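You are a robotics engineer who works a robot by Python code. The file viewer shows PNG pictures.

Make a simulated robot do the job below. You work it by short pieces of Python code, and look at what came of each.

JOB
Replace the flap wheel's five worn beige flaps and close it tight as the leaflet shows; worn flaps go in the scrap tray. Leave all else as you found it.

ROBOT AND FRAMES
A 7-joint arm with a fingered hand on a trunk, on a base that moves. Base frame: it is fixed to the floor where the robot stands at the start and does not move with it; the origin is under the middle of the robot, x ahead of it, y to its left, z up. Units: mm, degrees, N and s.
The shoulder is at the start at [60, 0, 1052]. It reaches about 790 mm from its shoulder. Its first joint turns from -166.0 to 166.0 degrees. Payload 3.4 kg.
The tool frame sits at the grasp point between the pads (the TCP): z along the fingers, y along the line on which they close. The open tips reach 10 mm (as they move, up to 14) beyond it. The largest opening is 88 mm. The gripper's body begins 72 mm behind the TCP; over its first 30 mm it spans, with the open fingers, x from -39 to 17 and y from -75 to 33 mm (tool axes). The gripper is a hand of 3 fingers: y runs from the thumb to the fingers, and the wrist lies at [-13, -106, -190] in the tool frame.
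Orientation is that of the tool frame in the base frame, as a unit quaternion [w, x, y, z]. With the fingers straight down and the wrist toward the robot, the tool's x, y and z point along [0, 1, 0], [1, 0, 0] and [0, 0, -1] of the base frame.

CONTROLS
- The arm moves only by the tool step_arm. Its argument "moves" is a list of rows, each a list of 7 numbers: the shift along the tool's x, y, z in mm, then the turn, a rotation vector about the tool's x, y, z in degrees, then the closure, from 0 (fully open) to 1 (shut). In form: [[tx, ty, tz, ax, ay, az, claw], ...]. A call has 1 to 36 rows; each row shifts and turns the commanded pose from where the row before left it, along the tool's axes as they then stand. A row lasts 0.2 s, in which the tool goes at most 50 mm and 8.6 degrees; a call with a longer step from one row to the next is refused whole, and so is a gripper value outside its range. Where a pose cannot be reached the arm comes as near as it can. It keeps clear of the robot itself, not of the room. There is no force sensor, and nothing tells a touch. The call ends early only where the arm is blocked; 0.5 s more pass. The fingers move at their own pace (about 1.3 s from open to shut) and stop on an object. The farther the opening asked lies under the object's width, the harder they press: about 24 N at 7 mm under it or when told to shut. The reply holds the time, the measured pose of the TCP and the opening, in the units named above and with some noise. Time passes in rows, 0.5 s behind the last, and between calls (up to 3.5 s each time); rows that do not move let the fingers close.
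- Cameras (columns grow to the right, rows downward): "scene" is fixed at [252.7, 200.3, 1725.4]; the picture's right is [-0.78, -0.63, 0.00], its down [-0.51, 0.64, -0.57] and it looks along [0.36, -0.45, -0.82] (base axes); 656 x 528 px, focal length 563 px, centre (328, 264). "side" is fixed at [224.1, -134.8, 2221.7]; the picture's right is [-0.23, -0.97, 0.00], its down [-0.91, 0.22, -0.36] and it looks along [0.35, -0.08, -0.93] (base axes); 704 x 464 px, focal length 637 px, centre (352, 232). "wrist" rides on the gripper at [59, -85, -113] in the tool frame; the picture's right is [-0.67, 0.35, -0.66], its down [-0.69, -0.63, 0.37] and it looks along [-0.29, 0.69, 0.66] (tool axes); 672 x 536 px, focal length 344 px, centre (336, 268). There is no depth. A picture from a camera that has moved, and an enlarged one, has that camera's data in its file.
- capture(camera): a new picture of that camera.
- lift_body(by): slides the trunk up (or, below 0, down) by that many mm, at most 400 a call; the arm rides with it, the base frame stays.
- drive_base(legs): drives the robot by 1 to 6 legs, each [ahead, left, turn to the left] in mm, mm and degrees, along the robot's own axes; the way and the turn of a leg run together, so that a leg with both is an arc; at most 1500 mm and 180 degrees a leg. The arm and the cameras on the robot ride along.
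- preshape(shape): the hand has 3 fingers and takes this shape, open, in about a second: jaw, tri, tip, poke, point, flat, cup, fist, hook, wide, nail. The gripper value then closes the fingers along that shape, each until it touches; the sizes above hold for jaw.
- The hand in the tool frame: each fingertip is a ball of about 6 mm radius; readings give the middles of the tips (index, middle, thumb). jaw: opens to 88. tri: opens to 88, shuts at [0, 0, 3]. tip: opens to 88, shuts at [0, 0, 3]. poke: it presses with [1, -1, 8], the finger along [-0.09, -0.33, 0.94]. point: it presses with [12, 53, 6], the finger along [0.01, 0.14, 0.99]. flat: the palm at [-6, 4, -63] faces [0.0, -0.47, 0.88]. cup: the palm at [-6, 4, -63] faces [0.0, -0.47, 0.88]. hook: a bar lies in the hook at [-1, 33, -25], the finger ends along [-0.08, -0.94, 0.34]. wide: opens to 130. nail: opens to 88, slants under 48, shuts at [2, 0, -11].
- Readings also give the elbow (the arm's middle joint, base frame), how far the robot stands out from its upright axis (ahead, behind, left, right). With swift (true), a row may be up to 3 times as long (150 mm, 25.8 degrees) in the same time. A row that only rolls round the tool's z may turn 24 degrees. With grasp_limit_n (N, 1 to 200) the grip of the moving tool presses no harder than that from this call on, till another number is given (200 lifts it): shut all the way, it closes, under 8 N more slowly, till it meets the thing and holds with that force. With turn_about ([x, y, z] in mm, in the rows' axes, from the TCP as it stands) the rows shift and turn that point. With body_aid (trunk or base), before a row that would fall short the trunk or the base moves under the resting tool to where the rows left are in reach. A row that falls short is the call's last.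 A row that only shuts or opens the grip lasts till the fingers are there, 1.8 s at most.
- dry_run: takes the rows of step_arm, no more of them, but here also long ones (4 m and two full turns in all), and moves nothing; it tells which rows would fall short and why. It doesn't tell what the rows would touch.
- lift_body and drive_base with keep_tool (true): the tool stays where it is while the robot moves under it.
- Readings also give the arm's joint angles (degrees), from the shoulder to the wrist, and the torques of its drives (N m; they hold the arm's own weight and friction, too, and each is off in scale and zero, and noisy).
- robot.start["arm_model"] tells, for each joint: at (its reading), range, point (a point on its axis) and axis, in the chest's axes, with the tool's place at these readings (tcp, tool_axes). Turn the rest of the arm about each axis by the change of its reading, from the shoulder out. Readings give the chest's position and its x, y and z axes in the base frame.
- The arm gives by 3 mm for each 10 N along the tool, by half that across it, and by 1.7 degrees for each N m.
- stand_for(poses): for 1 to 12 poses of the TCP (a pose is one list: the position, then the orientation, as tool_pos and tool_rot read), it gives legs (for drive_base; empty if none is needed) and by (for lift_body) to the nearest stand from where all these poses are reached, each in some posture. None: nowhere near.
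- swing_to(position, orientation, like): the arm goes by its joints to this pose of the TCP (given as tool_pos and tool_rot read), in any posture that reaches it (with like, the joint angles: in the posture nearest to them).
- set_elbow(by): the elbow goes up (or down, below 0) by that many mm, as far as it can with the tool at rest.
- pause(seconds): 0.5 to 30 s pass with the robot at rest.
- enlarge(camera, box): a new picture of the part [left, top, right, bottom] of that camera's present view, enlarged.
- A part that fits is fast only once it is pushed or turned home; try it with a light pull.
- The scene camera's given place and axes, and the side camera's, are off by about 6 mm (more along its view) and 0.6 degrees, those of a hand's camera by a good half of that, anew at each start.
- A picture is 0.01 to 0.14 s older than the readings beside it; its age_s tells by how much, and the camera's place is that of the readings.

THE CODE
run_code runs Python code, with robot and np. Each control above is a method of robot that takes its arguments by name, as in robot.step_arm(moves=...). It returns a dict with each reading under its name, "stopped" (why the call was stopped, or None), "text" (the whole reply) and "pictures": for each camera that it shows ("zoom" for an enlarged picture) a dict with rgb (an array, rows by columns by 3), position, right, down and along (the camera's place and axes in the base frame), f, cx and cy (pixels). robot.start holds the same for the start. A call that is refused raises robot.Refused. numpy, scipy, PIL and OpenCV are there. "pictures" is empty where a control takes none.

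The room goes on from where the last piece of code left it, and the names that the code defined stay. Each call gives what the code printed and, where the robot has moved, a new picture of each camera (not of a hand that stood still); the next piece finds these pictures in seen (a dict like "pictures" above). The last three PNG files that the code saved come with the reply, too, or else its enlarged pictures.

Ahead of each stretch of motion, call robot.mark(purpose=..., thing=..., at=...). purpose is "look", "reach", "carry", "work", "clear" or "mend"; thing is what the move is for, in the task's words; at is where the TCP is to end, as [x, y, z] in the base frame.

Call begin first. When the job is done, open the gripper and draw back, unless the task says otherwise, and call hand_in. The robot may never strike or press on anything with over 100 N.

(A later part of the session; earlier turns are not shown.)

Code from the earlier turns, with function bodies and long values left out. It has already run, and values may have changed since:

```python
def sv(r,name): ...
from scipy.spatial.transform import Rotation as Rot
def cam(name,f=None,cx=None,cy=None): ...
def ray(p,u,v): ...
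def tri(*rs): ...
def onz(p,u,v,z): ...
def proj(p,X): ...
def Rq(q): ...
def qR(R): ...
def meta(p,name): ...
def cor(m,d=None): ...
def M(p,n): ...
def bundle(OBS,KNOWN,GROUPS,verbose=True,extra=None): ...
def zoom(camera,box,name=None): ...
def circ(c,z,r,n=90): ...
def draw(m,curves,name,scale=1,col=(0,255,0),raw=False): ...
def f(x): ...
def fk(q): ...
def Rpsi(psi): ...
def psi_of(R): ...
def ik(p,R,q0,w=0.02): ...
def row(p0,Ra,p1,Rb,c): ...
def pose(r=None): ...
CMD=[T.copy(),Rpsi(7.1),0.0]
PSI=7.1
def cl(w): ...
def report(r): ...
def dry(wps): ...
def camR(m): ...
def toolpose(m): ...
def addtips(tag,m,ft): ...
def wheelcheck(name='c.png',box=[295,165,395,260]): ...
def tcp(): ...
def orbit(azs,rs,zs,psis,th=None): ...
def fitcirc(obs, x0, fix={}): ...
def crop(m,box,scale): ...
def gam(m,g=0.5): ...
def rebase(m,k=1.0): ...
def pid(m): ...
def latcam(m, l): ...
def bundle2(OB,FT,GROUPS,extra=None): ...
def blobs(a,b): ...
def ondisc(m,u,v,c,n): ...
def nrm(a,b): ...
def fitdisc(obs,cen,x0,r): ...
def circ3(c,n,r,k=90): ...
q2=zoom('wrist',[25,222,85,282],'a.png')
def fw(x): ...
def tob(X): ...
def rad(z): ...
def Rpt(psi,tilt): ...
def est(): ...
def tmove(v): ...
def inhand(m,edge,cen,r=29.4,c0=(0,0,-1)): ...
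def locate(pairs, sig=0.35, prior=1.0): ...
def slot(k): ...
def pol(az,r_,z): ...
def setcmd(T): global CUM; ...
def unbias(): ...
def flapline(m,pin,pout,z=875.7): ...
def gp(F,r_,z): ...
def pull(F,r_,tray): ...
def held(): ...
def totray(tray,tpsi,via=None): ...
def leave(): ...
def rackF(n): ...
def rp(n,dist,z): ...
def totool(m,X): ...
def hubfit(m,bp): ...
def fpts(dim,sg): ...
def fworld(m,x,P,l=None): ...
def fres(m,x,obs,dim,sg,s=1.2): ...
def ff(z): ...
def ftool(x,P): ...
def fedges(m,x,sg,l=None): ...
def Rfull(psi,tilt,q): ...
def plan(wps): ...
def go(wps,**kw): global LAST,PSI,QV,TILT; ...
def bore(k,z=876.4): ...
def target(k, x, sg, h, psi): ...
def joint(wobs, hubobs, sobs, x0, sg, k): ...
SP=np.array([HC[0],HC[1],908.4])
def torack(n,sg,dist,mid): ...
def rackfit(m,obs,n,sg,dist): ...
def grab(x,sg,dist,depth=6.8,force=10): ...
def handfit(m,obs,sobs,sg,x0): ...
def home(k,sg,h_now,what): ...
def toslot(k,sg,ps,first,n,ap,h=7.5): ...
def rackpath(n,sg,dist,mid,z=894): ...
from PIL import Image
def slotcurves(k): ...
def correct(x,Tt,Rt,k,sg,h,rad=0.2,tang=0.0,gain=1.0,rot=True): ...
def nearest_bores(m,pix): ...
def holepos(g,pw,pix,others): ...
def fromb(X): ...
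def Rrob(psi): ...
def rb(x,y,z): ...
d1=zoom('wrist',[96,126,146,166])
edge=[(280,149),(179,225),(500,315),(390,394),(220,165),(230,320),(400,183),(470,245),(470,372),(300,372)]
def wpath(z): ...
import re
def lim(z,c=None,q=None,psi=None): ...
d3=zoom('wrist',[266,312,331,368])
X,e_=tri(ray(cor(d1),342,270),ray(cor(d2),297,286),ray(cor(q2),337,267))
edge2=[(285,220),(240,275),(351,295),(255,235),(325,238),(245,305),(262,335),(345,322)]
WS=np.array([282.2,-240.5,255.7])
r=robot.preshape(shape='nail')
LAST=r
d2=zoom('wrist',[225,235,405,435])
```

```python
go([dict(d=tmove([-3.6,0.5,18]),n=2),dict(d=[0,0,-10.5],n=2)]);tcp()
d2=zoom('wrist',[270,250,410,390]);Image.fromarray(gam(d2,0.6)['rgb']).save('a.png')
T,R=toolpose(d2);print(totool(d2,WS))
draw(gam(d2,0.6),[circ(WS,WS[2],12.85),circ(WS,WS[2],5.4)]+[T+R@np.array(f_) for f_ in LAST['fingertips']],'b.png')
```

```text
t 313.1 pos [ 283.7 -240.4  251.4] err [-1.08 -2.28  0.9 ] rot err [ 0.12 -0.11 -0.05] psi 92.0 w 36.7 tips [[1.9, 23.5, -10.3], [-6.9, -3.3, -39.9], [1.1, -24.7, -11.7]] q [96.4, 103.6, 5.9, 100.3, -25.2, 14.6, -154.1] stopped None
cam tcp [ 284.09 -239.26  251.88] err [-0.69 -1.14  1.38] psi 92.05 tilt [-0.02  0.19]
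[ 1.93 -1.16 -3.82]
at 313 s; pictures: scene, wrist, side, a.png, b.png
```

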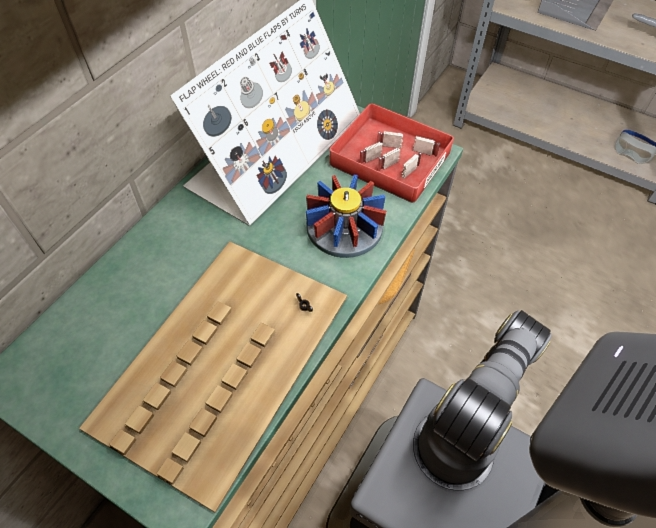

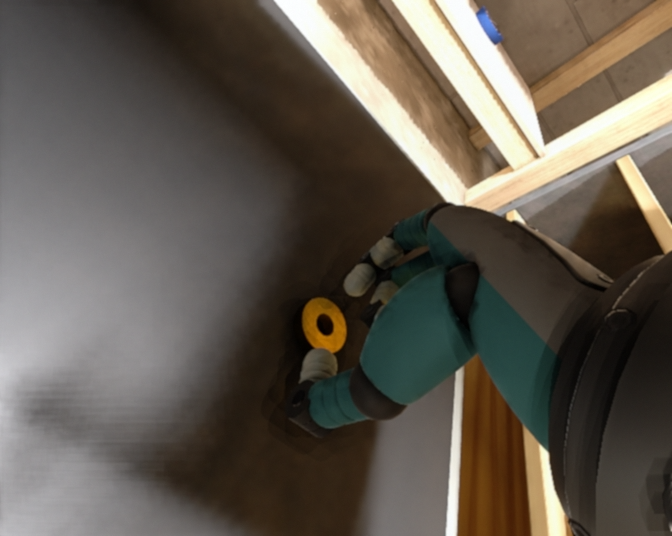

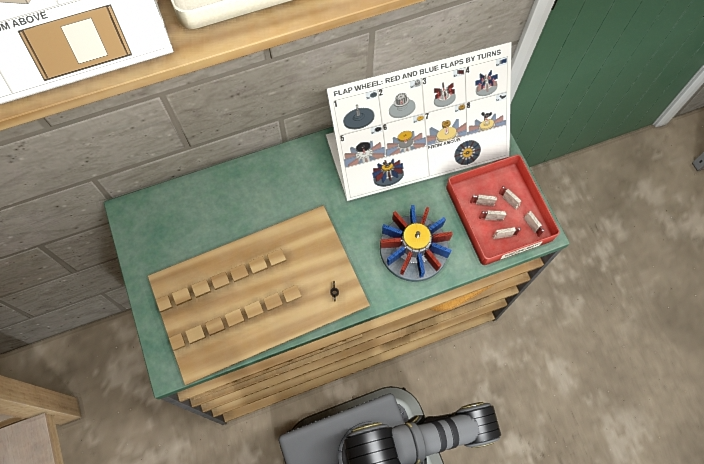

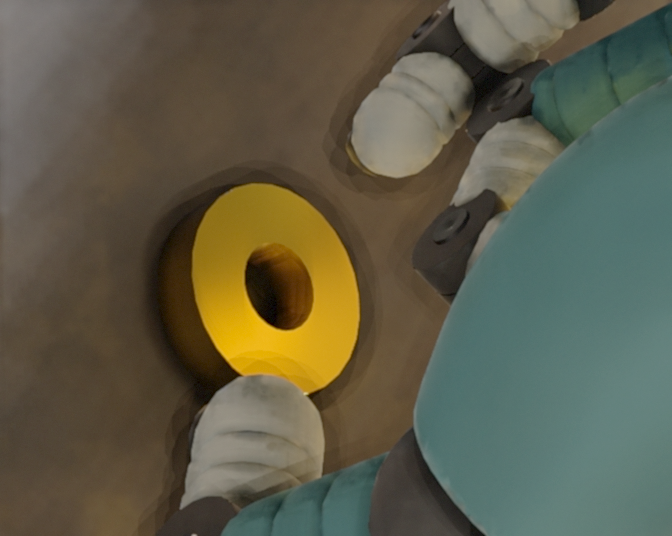

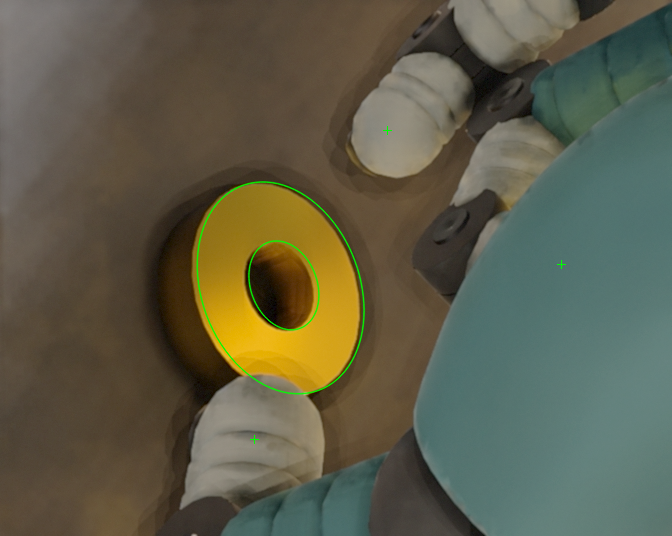

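```python
go([dict(d=tmove([0.8,-0.7,6.2]),n=2),dict(n=1),dict(c=1.0,n=1)],grasp_limit_n=5);tcp()
d4=zoom('wrist',[270,250,410,390]);Image.fromarray(gam(d4,0.6)['rgb']).save('a.png')
if LAST['grip_width']>15:
    go([dict(d=[0,0,16],n=2)]);tcp()
    d5=zoom('wrist',[270,250,410,390]);Image.fromarray(gam(d5,0.6)['rgb']).save('b.png')
```

```text
t 315.7 pos [ 282.1 -241.4  246.2] err [-1.91 -2.56  1.9 ] rot err [ 0.12 -0.11 -0.05] psi 92.0 w 19.4 tips [[2.3, 14.2, -9.7], [-6.7, -2.7, -44.8], [1.7, -16.8, -11.0]] q [96.7, 104.7, 5.9, 98.7, -25.3, 15.2, -154.4] stopped None
cam tcp [ 284.21 -239.46  246.9 ] err [ 0.2  -0.62  2.6 ] psi 91.89 tilt [0.02 0.12]
t 316.6 pos [ 282.4 -241.8  260.7] err [-1.61 -2.96  0.4 ] rot err [ 0.   -0.11 -0.05] psi 92.0 w 17.6 tips [[2.3, 14.2, -9.7], [-7.0, -2.4, -47.8], [1.7, -16.8, -11.0]] q [96.3, 101.7, 5.8, 102.6, -25.4, 14.2, -153.7] stopped None
cam tcp [ 283.63 -241.26  261.12] err [-0.38 -2.42  0.82] psi 91.98 tilt [-0.    0.08]
at 317 s; pictures: scene, wrist, side, a.png, b.png
```

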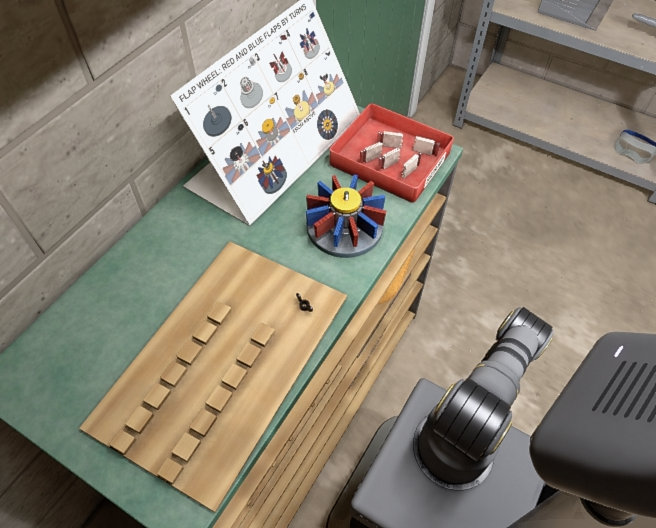

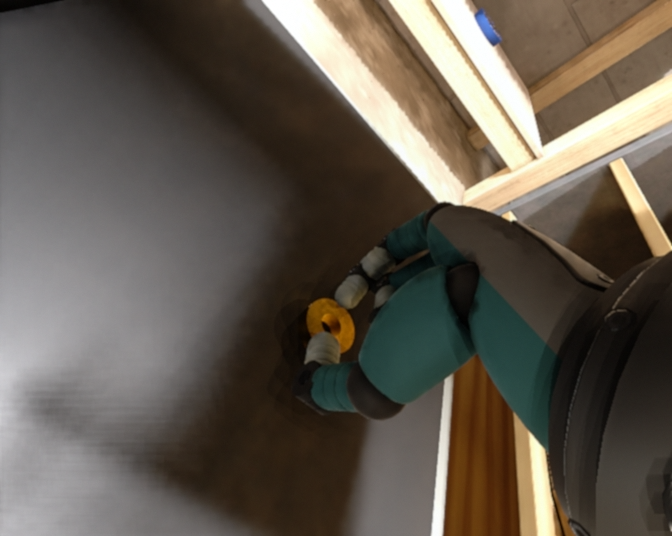

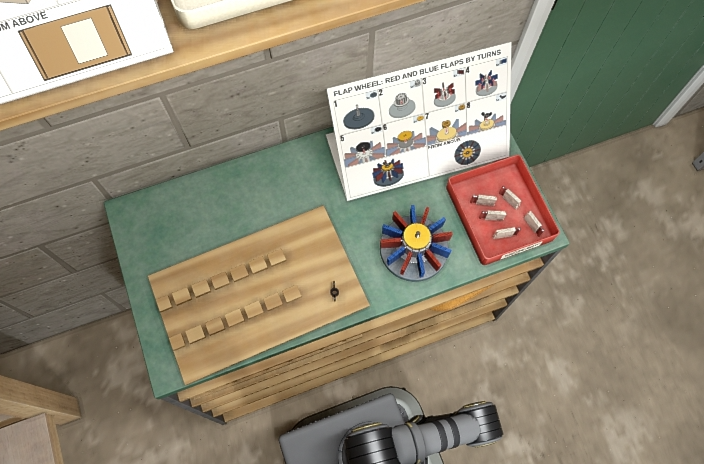

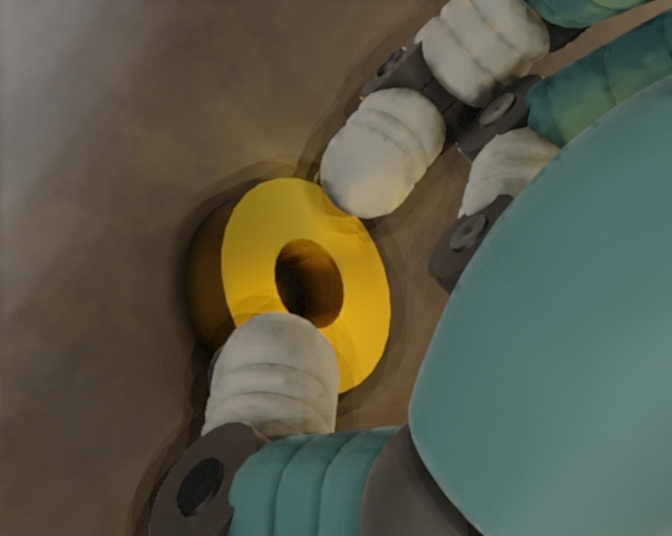

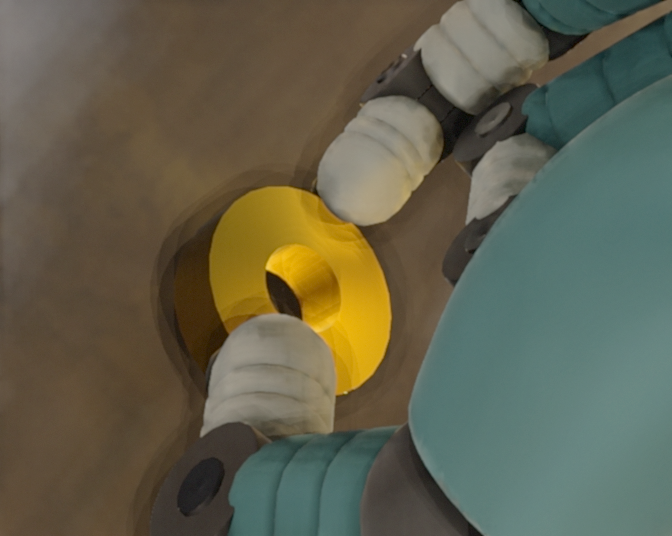

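```python
r=robot.pause(seconds=3);LAST=r;print(r['fingertips'],r['grip_width'],r['time'])
d6=zoom('wrist',[270,250,410,390]);Image.fromarray(gam(d6,0.6)['rgb']).save('a.png')
d7=zoom('wrist',[296,286,376,366]);Image.fromarray(gam(d7,0.5)['rgb']).save('b.png')
```

```text
[[2.3, 14.2, -9.7], [-7.0, -2.4, -47.8], [1.7, -16.8, -11.0]] 17.2 319.6
at 320 s; pictures: scene, wrist, side, a.png, b.png
```

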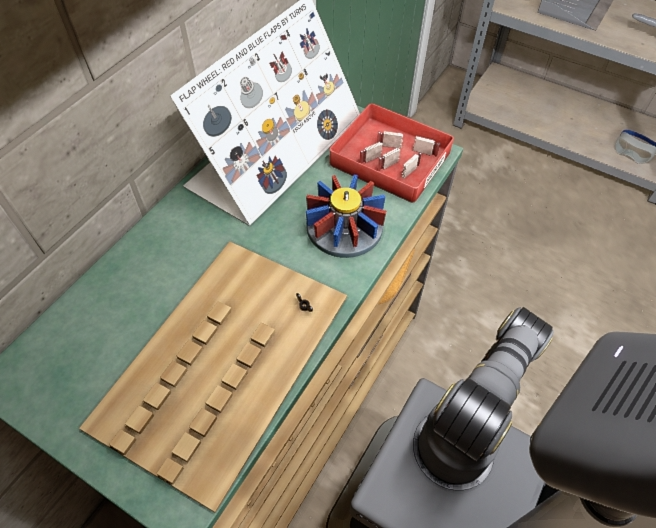

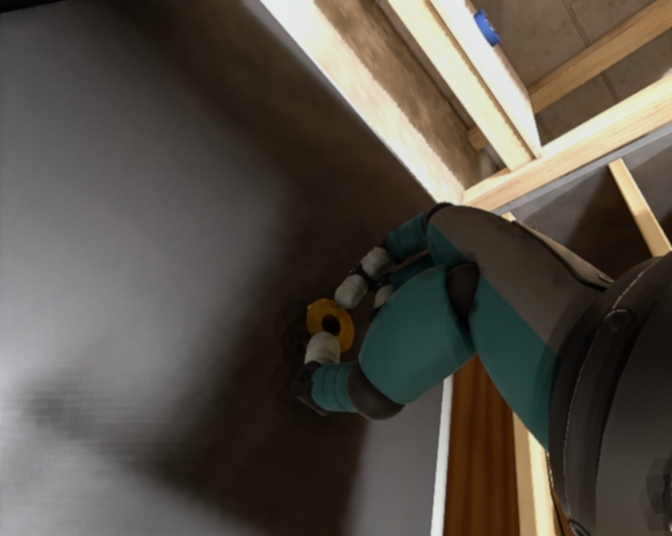

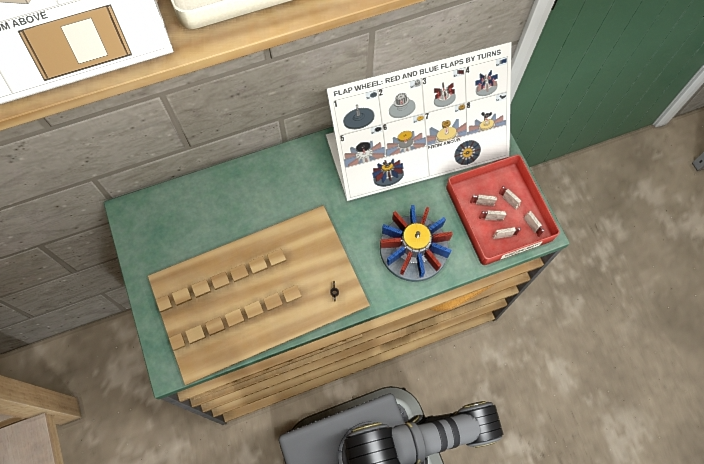

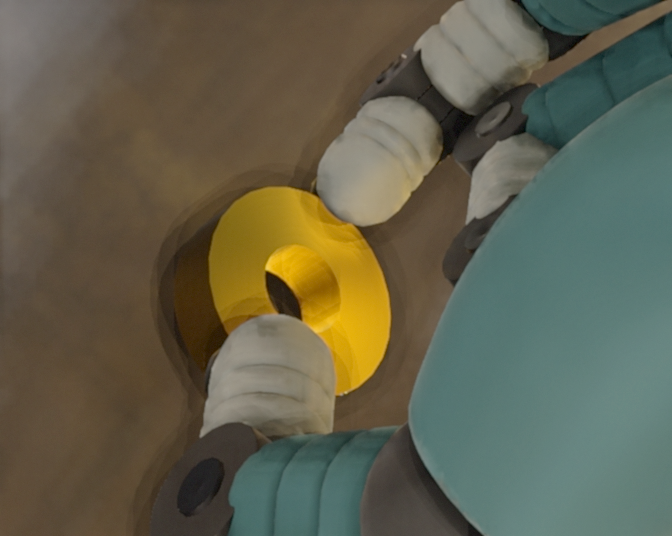

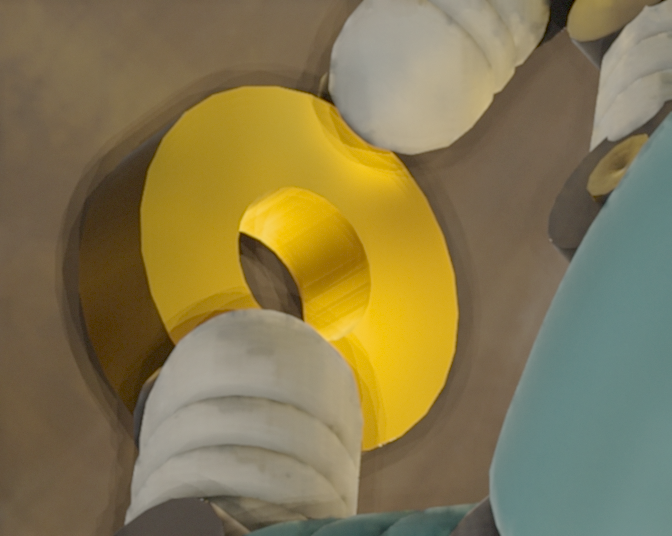

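```python
edge=[(265,86),(141,215),(458,305),(190,107),(160,145),(150,285),(165,325),(420,190),(448,245),(445,375),(410,425),(385,445),(322,99)]
inhand(d7,edge,(305,263),r=12.85,c0=(1,-1,-7))
edge4=[(285,178),(221,260),(390,310),(245,197),(230,222),(226,300),(372,237),(385,275),(378,360),(345,391)]
inhand(d4,edge4,(309,282),r=12.85,c0=(1,-1,-8))
T,R=toolpose(d7)
draw(gam(d7,0.5),[circ3(T+R@np.array(f_),cor(d7)['position']-T,5.5) for f_ in LAST['fingertips']],'a.png')
```

```text
in hand [ 1.17 -2.04 -6.96] [ 0.12  0.02 -0.99] 0.15
in hand [ 1.24 -1.78 -8.04] [-0.01 -0.02 -1.  ] 0.15
at 320 s; pictures: a.png
```

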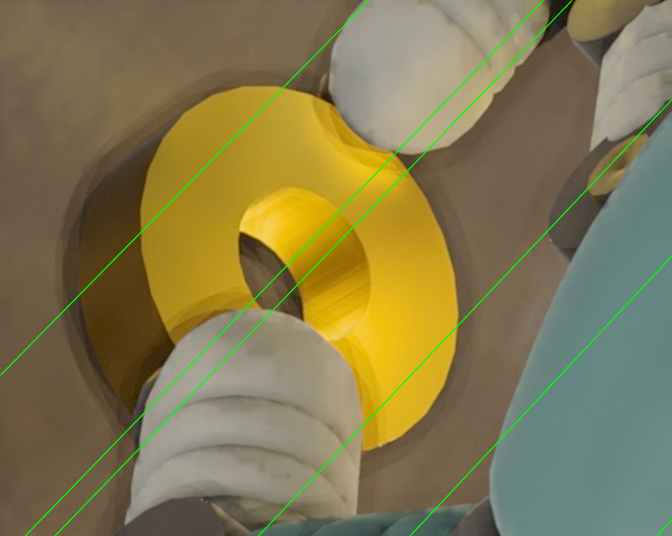

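```python
robot.mark(purpose='carry',thing='washer',at=[681,-400,891])
w=[dict(d=[0,0,12],n=1),dict(d=[1,-6,20],n=1),dict(d=[3,-28,22],n=1),dict(p=rb(115,-235,385),psi=82,n=5),dict(p=rb(160,-318,512),psi=70,n=5),dict(p=rb(168,-331,532),psi=68.5,n=1),dict(p=rb(170,-335,538),psi=68,n=1)]
dry(w);go(w)
d8=zoom('wrist',[296,286,376,366]);Image.fromarray(gam(d8,0.6)['rgb']).save('a.png')
assert LAST['grip_width']>14
z0=LAST['tool_pos'][2];c0=LAST['chest position'][2]
r=robot.lift_body(by=220);LAST=r;print(r['text'])
d8=zoom('wrist',[296,286,376,366]);Image.fromarray(gam(d8,0.6)['rgb']).save('b.png')
t=robot.dry_run(moves=[[0,0,0,0,0,0,1.0]])['text'];print(t)
```

```text
15 every row is in reach
fingertips at the last pose, as now bent (base frame): [[415.0, -502.0, 547.0], [417.0, -521.0, 585.0], [403.0, -532.0, 548.0]]
t 323.1 pos [ 408.7 -516.1  537.5] err [-4.21 -1.75 -0.5 ] rot err [ 0.09 -0.13  0.1 ] psi 68.0 w 18.2 tips [[1.9, 14.0, -11.4], [-7.0, -2.4, -47.8], [3.4, -17.4, -10.8]] q [104.3, 58.6, 29.7, 90.8, -3.3, 65.4, -139.4] stopped None
time: 326.5
tool_pos: [408.3, -514.9, 757.1]
tool_rot: [0.001, 0.191, 0.982, 0.001]
grip_width: 18.5
shape: nail
fingertips: [[1.8, 14.7, -9.8], [-7.0, -2.4, -47.8], [3.1, -15.1, -12.8]]
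joint angles: [104.1, 58.2, 29.4, 91.0, -2.9, 65.3, -139.5]
joint torques: [0.33, -12.81, 2.54, -2.1, 0.23, 0.35, 0.01]
elbow: [247.2, -433.6, 1162.7]
trunk travel left (down, up): [-525.0, 65.0]
robot x, y, heading: [202.7, -203.0, 7.0]
stands out: [277.0, 279.0, 276.0, 485.0]
chest position: [201.1, -203.0, 1050.7]
chest axes: [[0.9923, 0.1241, 0.0009], [-0.1241, 0.9923, 0.0004], [-0.0008, -0.0005, 1.0]]
every row is in reach
fingertips at the last pose, as now bent (base frame): [[414.0, -500.0, 767.0], [416.0, -519.0, 805.0], [401.0, -529.0, 769.0]]
at 326 s; pictures: scene, wrist, side, a.png, b.png
```

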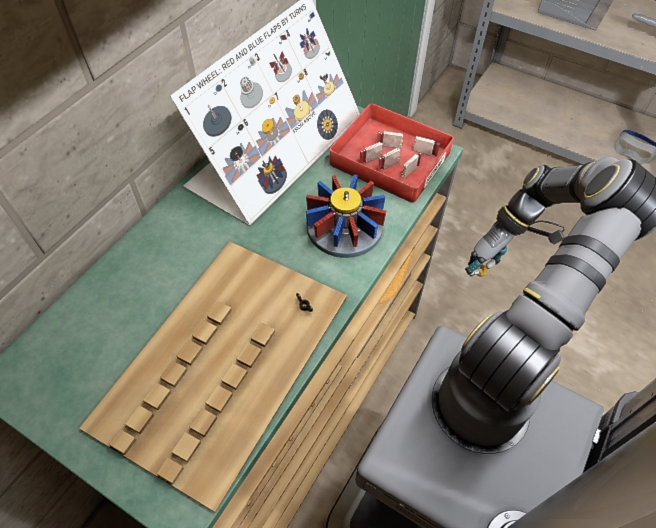

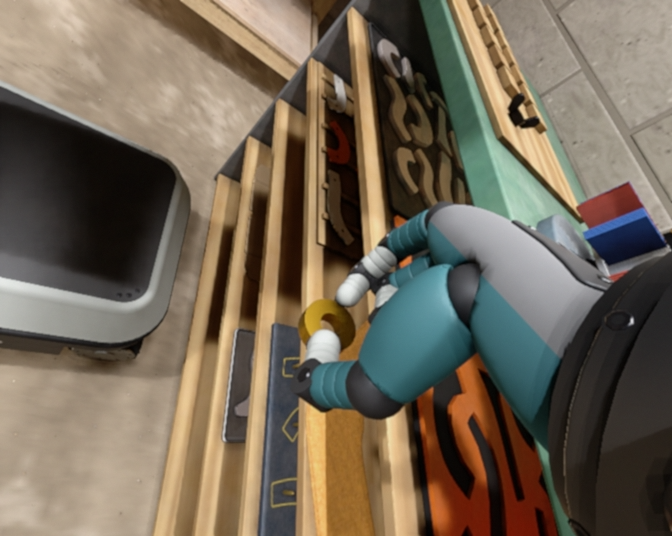

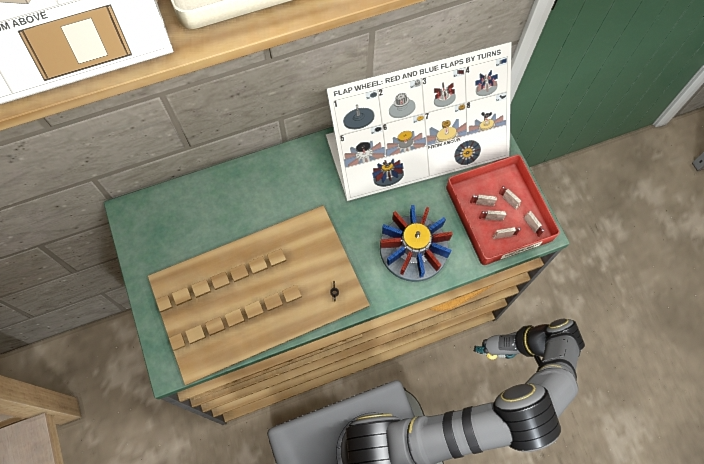

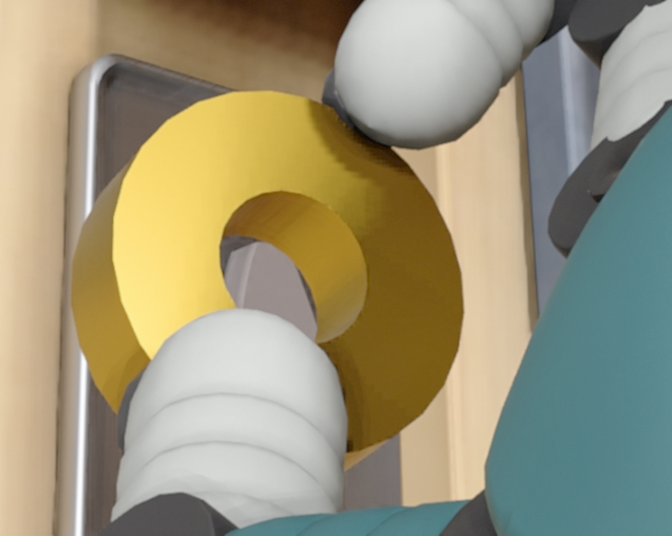

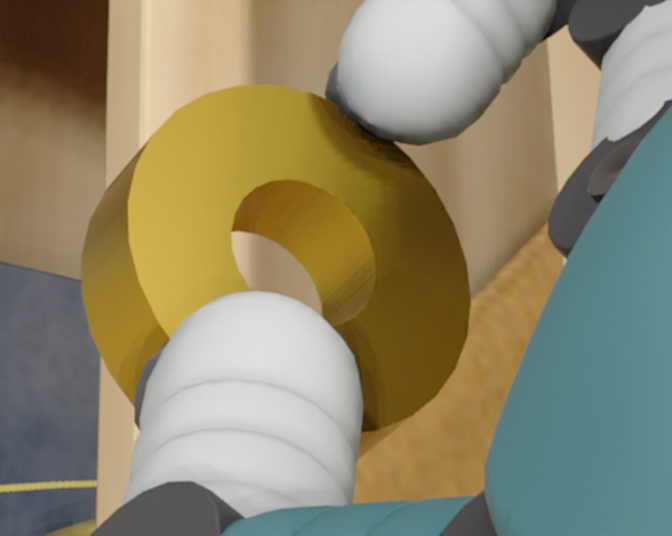

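```python
CMD[0]=np.array([410.0,-514.5,757.2])
tp=np.array([681.3,-400.2,926.])-Rpsi(62)@[1.2,-1.5,0]
w=[dict(p=rb(171,-338,770),n=1),dict(p=rb(195,-360,865),psi=62,n=3),dict(p=rb(245,-365,930),psi=58,n=3),dict(p=rb(335,-335,950),psi=58,n=3),dict(p=tp+[-30,-14,20],psi=61,n=3),dict(p=tp+[-6,-3,13],psi=62,n=1),dict(p=tp+[0,0,7],n=1),dict(p=tp,n=2)]
dry(w);rows,_=plan(w);print([round(float(np.linalg.norm(r_[:3]))) for r_ in rows])
assert 'every row' in robot.dry_run(moves=rows)['text']
go(w);tcp()
g1=zoom('wrist',[286,276,386,376]);Image.fromarray(gam(g1,0.7)['rgb']).save('a.png')
h3=zoom('scene',[332,172,362,200],'c.png');h2=zoom('side',[409,223,427,239],'b.png')
```

```text
17 every row is in reach
fingertips at the last pose, as now bent (base frame): [[688.0, -385.0, 937.0], [688.0, -404.0, 975.0], [673.0, -412.0, 939.0]]
[14, 33, 33, 33, 27, 27, 27, 32, 32, 32, 37, 37, 37, 27, 9, 4, 4]
t 330.4 pos [ 681.9 -399.6  927.7] err [-1.16 -0.16  1.7 ] rot err [ 0.17  0.19 -0.02] psi 62.0 w 17.9 tips [[1.8, 14.7, -9.8], [-7.0, -2.4, -47.8], [2.7, -17.3, -10.7]] q [70.9, 46.6, 39.4, 76.5, 10.0, 68.5, -99.3] stopped None
cam tcp [ 682.91 -398.29  927.24] err [-0.15  1.15  1.24] psi 61.95 tilt [-0.17  0.13]
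at 330 s; pictures: scene, wrist, side, a.png, c.png, b.png
```

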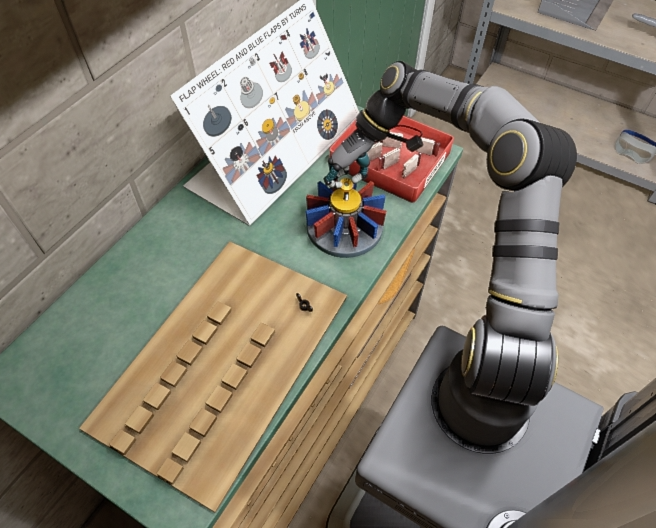

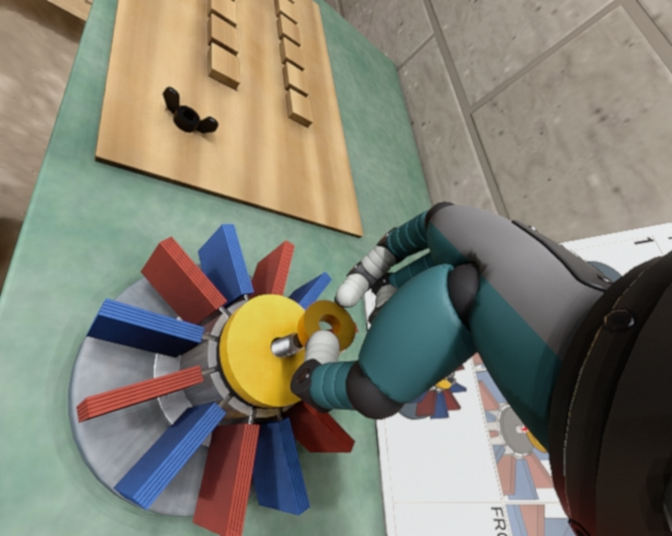

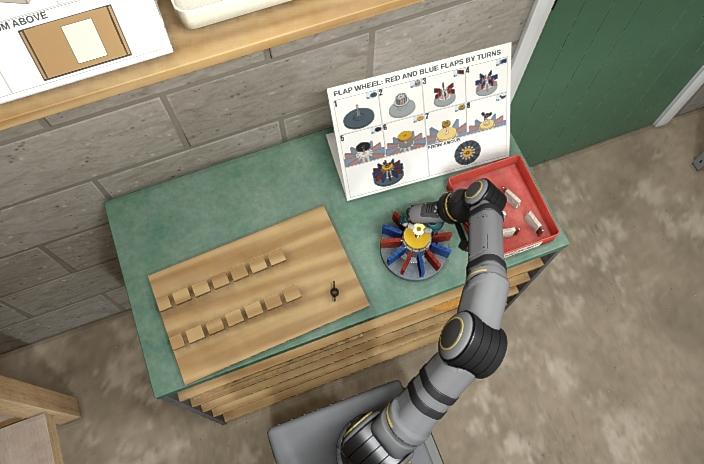

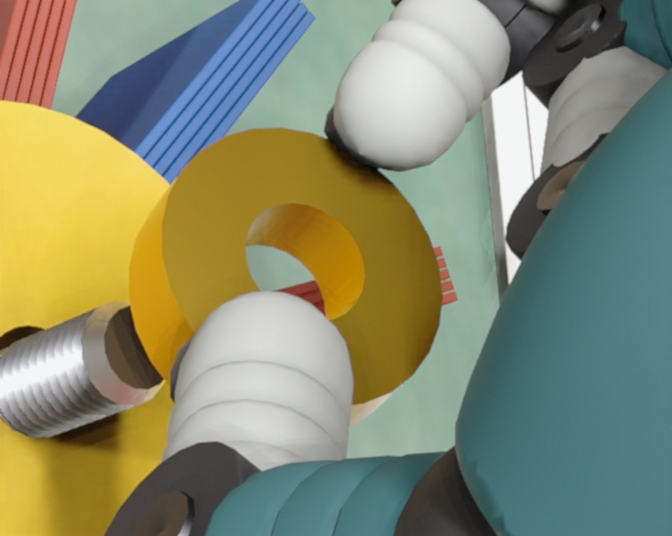

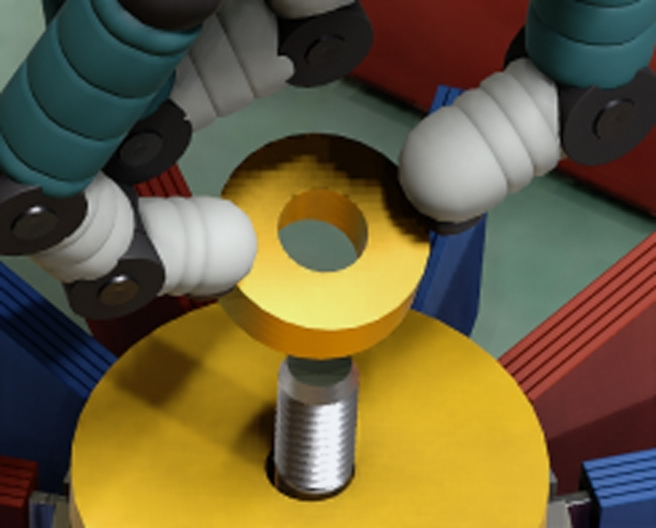

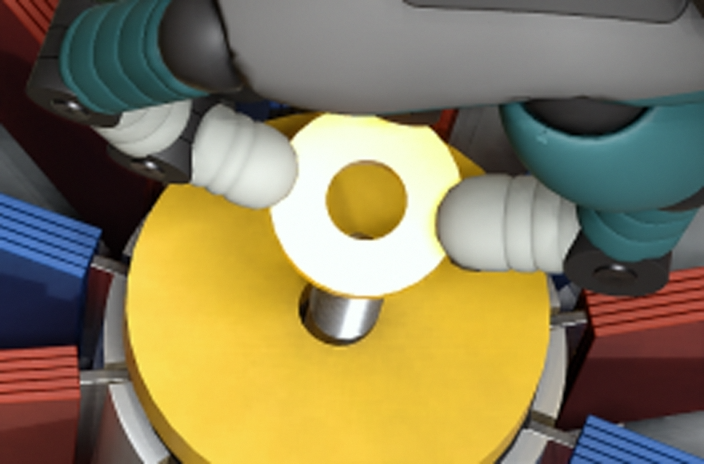

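```python
ew=[(275,128),(162,235),(441,290),(205,147),(172,185),(172,295),(190,328),(405,195),(428,232),(432,345),(405,382),(360,403),(325,137)]
inhand(g1,ew,(306,262),r=12.85,c0=(1,-1,-7))
es=[(312,133),(262,145),(225,190),(430,250),(415,295),(375,322),(330,330),(285,322),(240,290),(390,160)]
ed=[(271,205),(285,255),(320,285),(365,295),(410,283),(440,258),(460,178),(440,138),(300,135)]
def wfit(obs,cen,x0):
    c_,n_,e=fitdisc(obs,cen,x0,12.85);print('top',c_,'normal',n_,'tilt',np.degrees(np.arccos(n_[2])).round(1),round(e,2),'| top off',c_[:2]-SP[:2],'bottom off',(c_-7.7*n_)-SP);return c_,n_
c_,n_=wfit([(h3,es),(h2,ed)],[(h3,(322,229)),(h2,(366,200))],[681,-400,934,-0.2,0.1])
c_,n_=wfit([(h3,es),(h2,ed),(g1,ew)],[(h3,(322,229)),(h2,(366,200)),(g1,(306,262))],[681,-400,934,-0.2,0.1])
```

```text
in hand [ 1.44 -1.78 -6.29] [ 0.31 -0.01 -0.95] 0.1
top [ 680.86 -399.    933.15] normal [-0.3   0.16  0.94] tilt 19.8 0.55 | top off [-0.44  1.2 ] bottom off [ 1.85 -0.04 17.51]
top [ 680.91 -398.99  933.23] normal [-0.29  0.16  0.94] tilt 19.3 0.63 | top off [-0.39  1.21] bottom off [ 1.86  0.01 17.57]
at 330 s; pictures: none, as the robot has not moved
```

```python
def level(c_,n_,gap,thick=7.7,frac=1.0,gain=1.0):
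    ax=np.cross(n_,[0,0,1.]);an=np.arcsin(np.linalg.norm(ax));Q=Rot.from_rotvec(ax/np.linalg.norm(ax)*an*frac).as_matrix()
    mid=c_-thick/2*n_;v=mid-est();goal=SP+[0,0,thick/2+gap]
    d_=goal-mid;d_[:2]*=gain
    dT=d_-(Q@v-v);qn=np.degrees(Rot.from_matrix(Rpt(PSI,0).T@Q@CMD[1]).as_rotvec());print(dT,qn);return dT,qn
dT,qn=level(c_,n_,8,frac=0.92)
w=[dict(d=dT*[1,1,0.3],q=qn,n=4),dict(d=dT*[0,0,0.7],n=2)];dry(w);go(w);tcp()
g1=zoom('wrist',[286,276,386,376]);Image.fromarray(gam(g1,0.7)['rgb']).save('a.png')
h3=zoom('scene',[332,172,362,200],'c.png');h2=zoom('side',[409,223,427,239],'b.png')
```

```text
[-1.32 -0.3  -9.26] [ 0.   17.75  0.  ]
6 every row is in reach
fingertips at the last pose, as now bent (base frame): [[690.0, -387.0, 928.0], [700.0, -411.0, 961.0], [674.0, -415.0, 929.0]]
t 332.0 pos [ 681.7 -400.2  918.4] err [-0.05 -0.46  1.66] rot err [-0.1   0.19  0.01] psi 62.0 w 18.0 tips [[1.8, 14.7, -9.8], [-7.0, -2.4, -47.8], [2.5, -16.8, -11.5]] q [59.6, 61.6, 33.8, 50.9, 6.9, 90.6, -86.8] stopped None
cam tcp [ 683.13 -399.57  918.65] err [1.38 0.17 1.91] psi 62.0 tilt [-15.5    8.15]
at 332 s; pictures: scene, wrist, side, a.png, c.png, b.png
```

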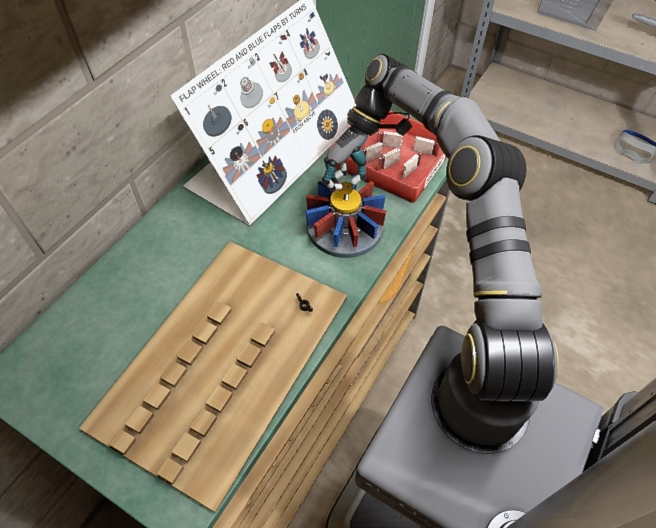

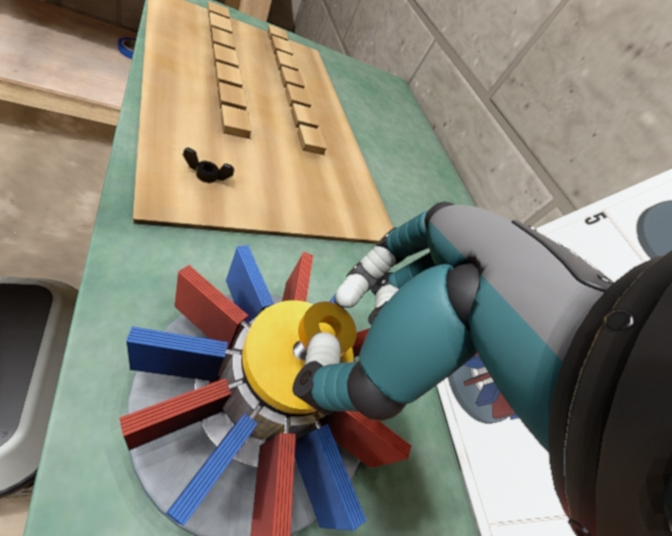

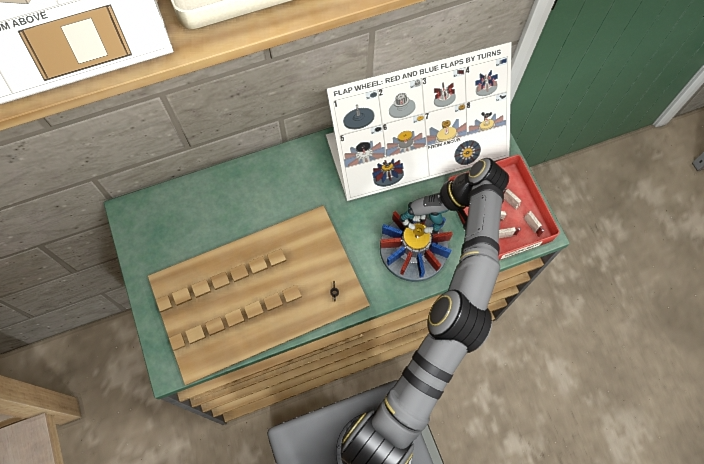

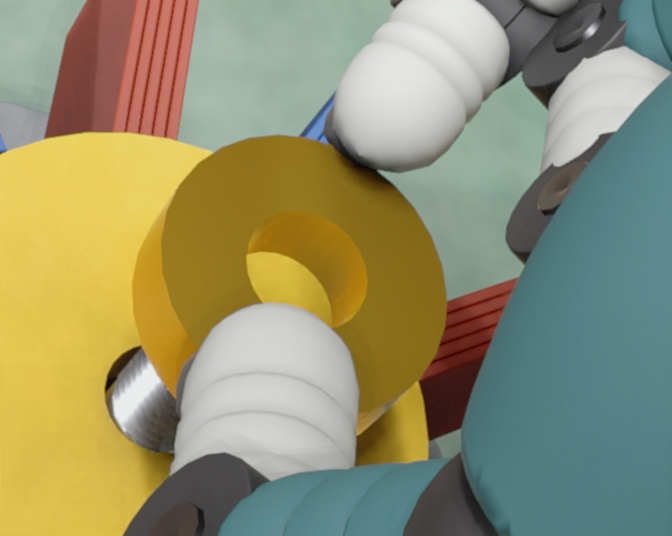

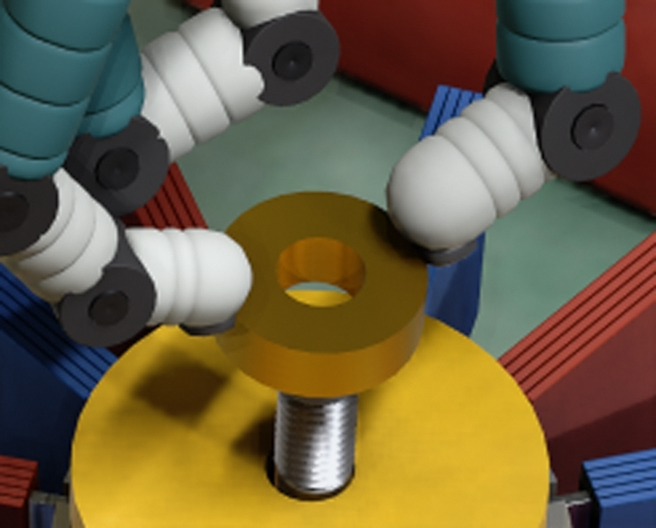

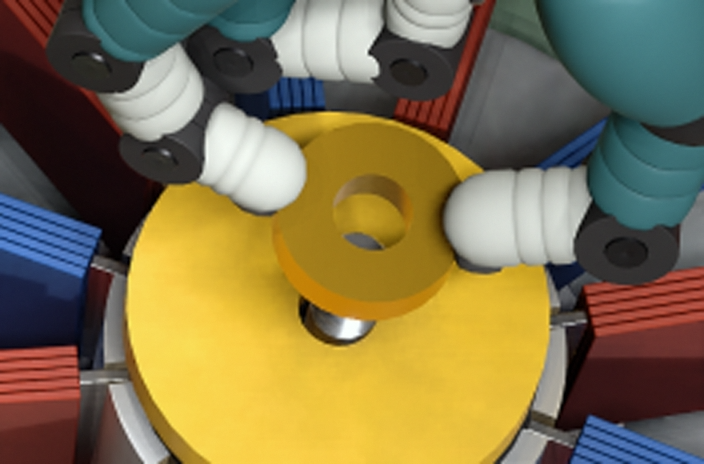

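```python
ew=[(280,136),(162,242),(446,297),(207,156),(172,195),(172,305),(190,338),(408,200),(433,240),(436,355),(410,390),(362,414),(325,143)]
inhand(g1,ew,(307,271),r=12.85,c0=(1,-1,-7))
es=[(320,191),(270,200),(228,228),(426,270),(415,310),(375,343),(325,353),(280,346),(240,322),(380,205)]
ed=[(277,225),(290,262),(325,291),(372,302),(415,291),(450,262),(458,175),(430,141),(378,123),(330,134)]
c_,n_=wfit([(h3,es),(h2,ed)],[(h3,(321,272)),(h2,(372,212))],[681,-400,925,0,0])
c_,n_=wfit([(h3,es),(h2,ed),(g1,ew)],[(h3,(321,272)),(h2,(372,212)),(g1,(307,271))],[681,-400,925,0,0])
```

```text
in hand [ 1.23 -2.84 -6.96] [ 0.33 -0.02 -0.94] 0.11
top [ 682.61 -401.25  923.11] normal [-0.01  0.03  1.  ] tilt 1.8 0.46 | top off [ 1.31 -1.05] bottom off [ 1.42 -1.28  7.02]
top [ 683.1  -401.19  923.17] normal [-0.07 -0.01  1.  ] tilt 3.8 0.95 | top off [ 1.8  -0.99] bottom off [ 2.31 -0.94  7.09]
at 332 s; pictures: none, as the robot has not moved
```

```python
go([dict(d=[-1.4,1.15,-2],n=1),dict(d=[0,0,-3],n=1)]);tcp()
g1=zoom('wrist',[286,276,386,376]);Image.fromarray(gam(g1,0.7)['rgb']).save('a.png')
h3=zoom('scene',[332,172,362,200],'c.png');h2=zoom('side',[409,223,427,239],'b.png')
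print(proj(cor(h2),SP+[0,0,9.7]),proj(cor(h3),SP+[0,0,9.7]))
```

```text
t 332.9 pos [ 681.2 -398.7  911.8] err [ 0.85 -0.11  0.06] rot err [-0.1   0.19  0.01] psi 62.0 w 18.0 tips [[1.8, 14.7, -9.8], [-7.0, -2.4, -47.8], [2.5, -16.8, -11.5]] q [59.9, 61.4, 33.8, 52.3, 6.9, 89.4, -87.2] stopped None
cam tcp [ 681.33 -396.11  912.19] err [0.98 2.48 0.45] psi 62.08 tilt [-15.56   8.12]
[362.89 236.39] [321.7  309.66]
at 333 s; pictures: scene, wrist, side, a.png, c.png, b.png
```

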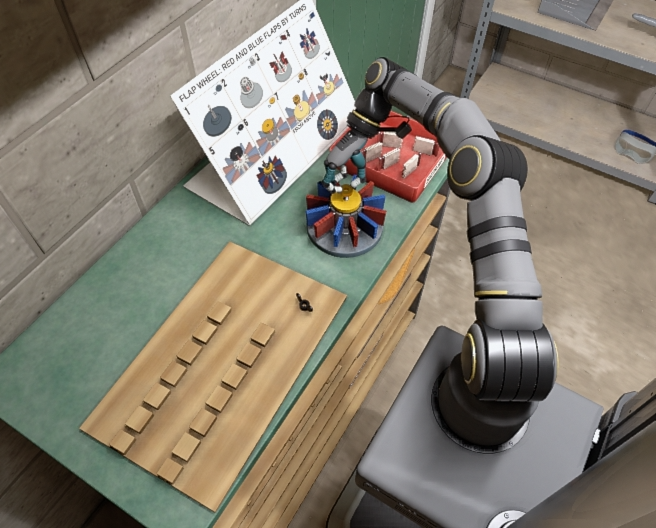

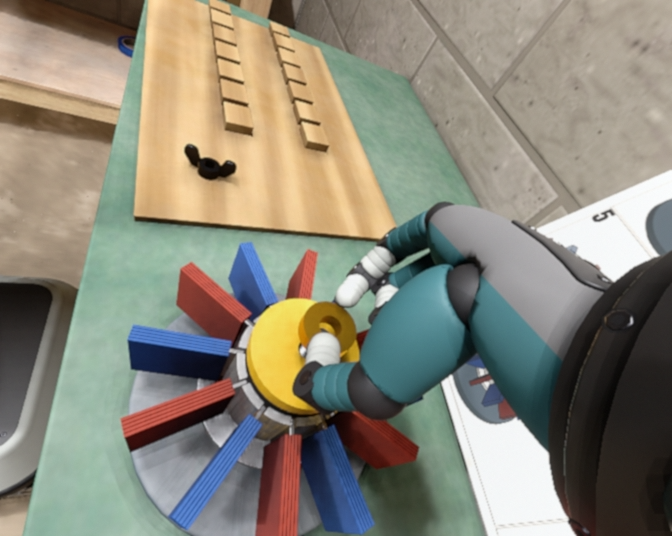

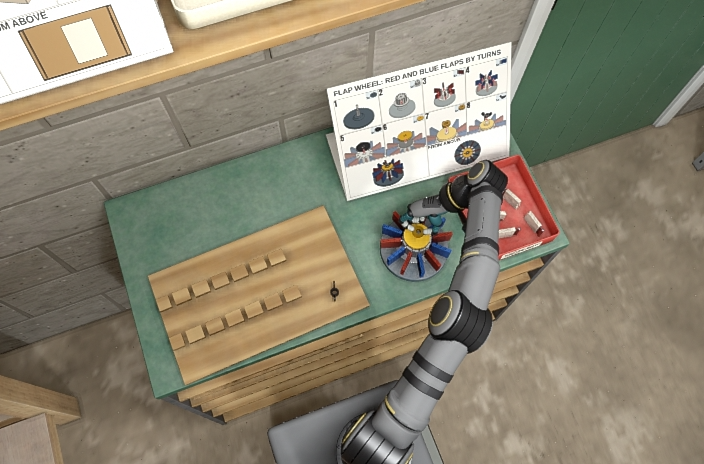

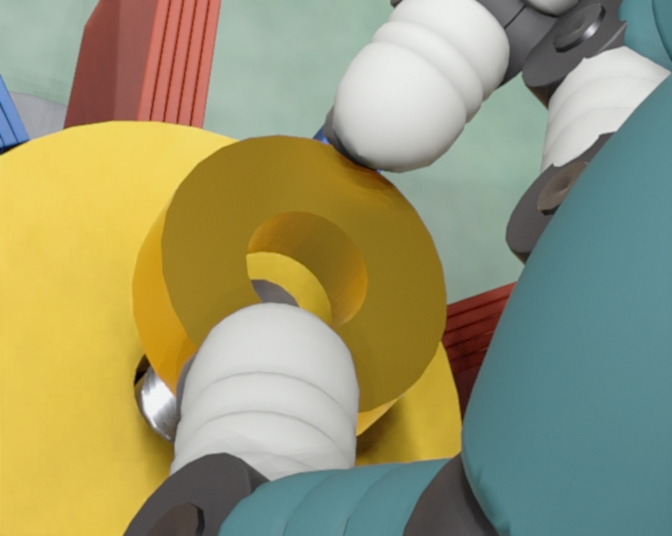

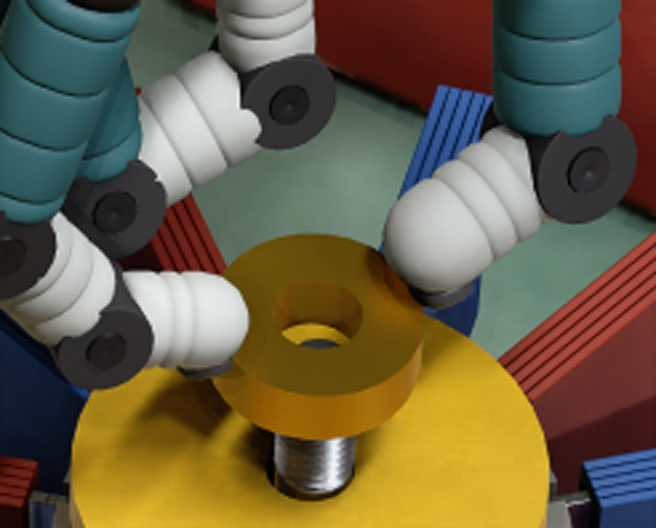

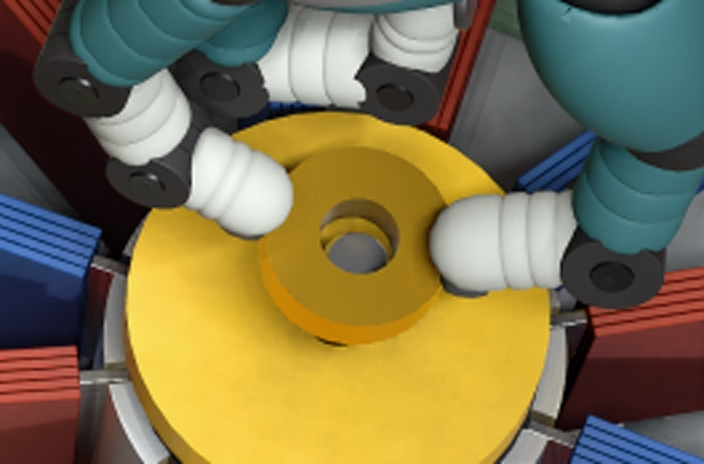

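```python
X,e_=tri(ray(cor(h2),359,236),ray(cor(h3),318,315));off=SP[:2]-X[:2];print(X,e_,off)
go([dict(d=[off[0]*0.8,off[1]*0.8,-2.5],n=1),dict(d=[0,0,-7],n=2)]);tcp()
g1=zoom('wrist',[286,276,386,376]);Image.fromarray(gam(g1,0.7)['rgb']).save('a.png')
h3=zoom('scene',[332,178,362,206],'c.png');h2=zoom('side',[409,223,427,239],'b.png')
```

```text
[ 681.71 -399.91  917.18] [0.09, 0.09] [-0.41 -0.29]
t 333.9 pos [ 679.2 -399.2  903.6] err [-0.82 -0.38  1.36] rot err [-0.1   0.19  0.01] psi 62.0 w 18.0 tips [[1.8, 14.7, -9.8], [-7.0, -2.4, -47.8], [0.8, -17.5, -11.1]] q [60.1, 62.1, 33.6, 52.8, 6.7, 88.6, -87.9] stopped None
cam tcp [ 680.17 -398.32  904.69] err [0.15 0.5  2.45] psi 61.95 tilt [-15.45   8.17]
at 334 s; pictures: scene, wrist, side, a.png, c.png, b.png
```

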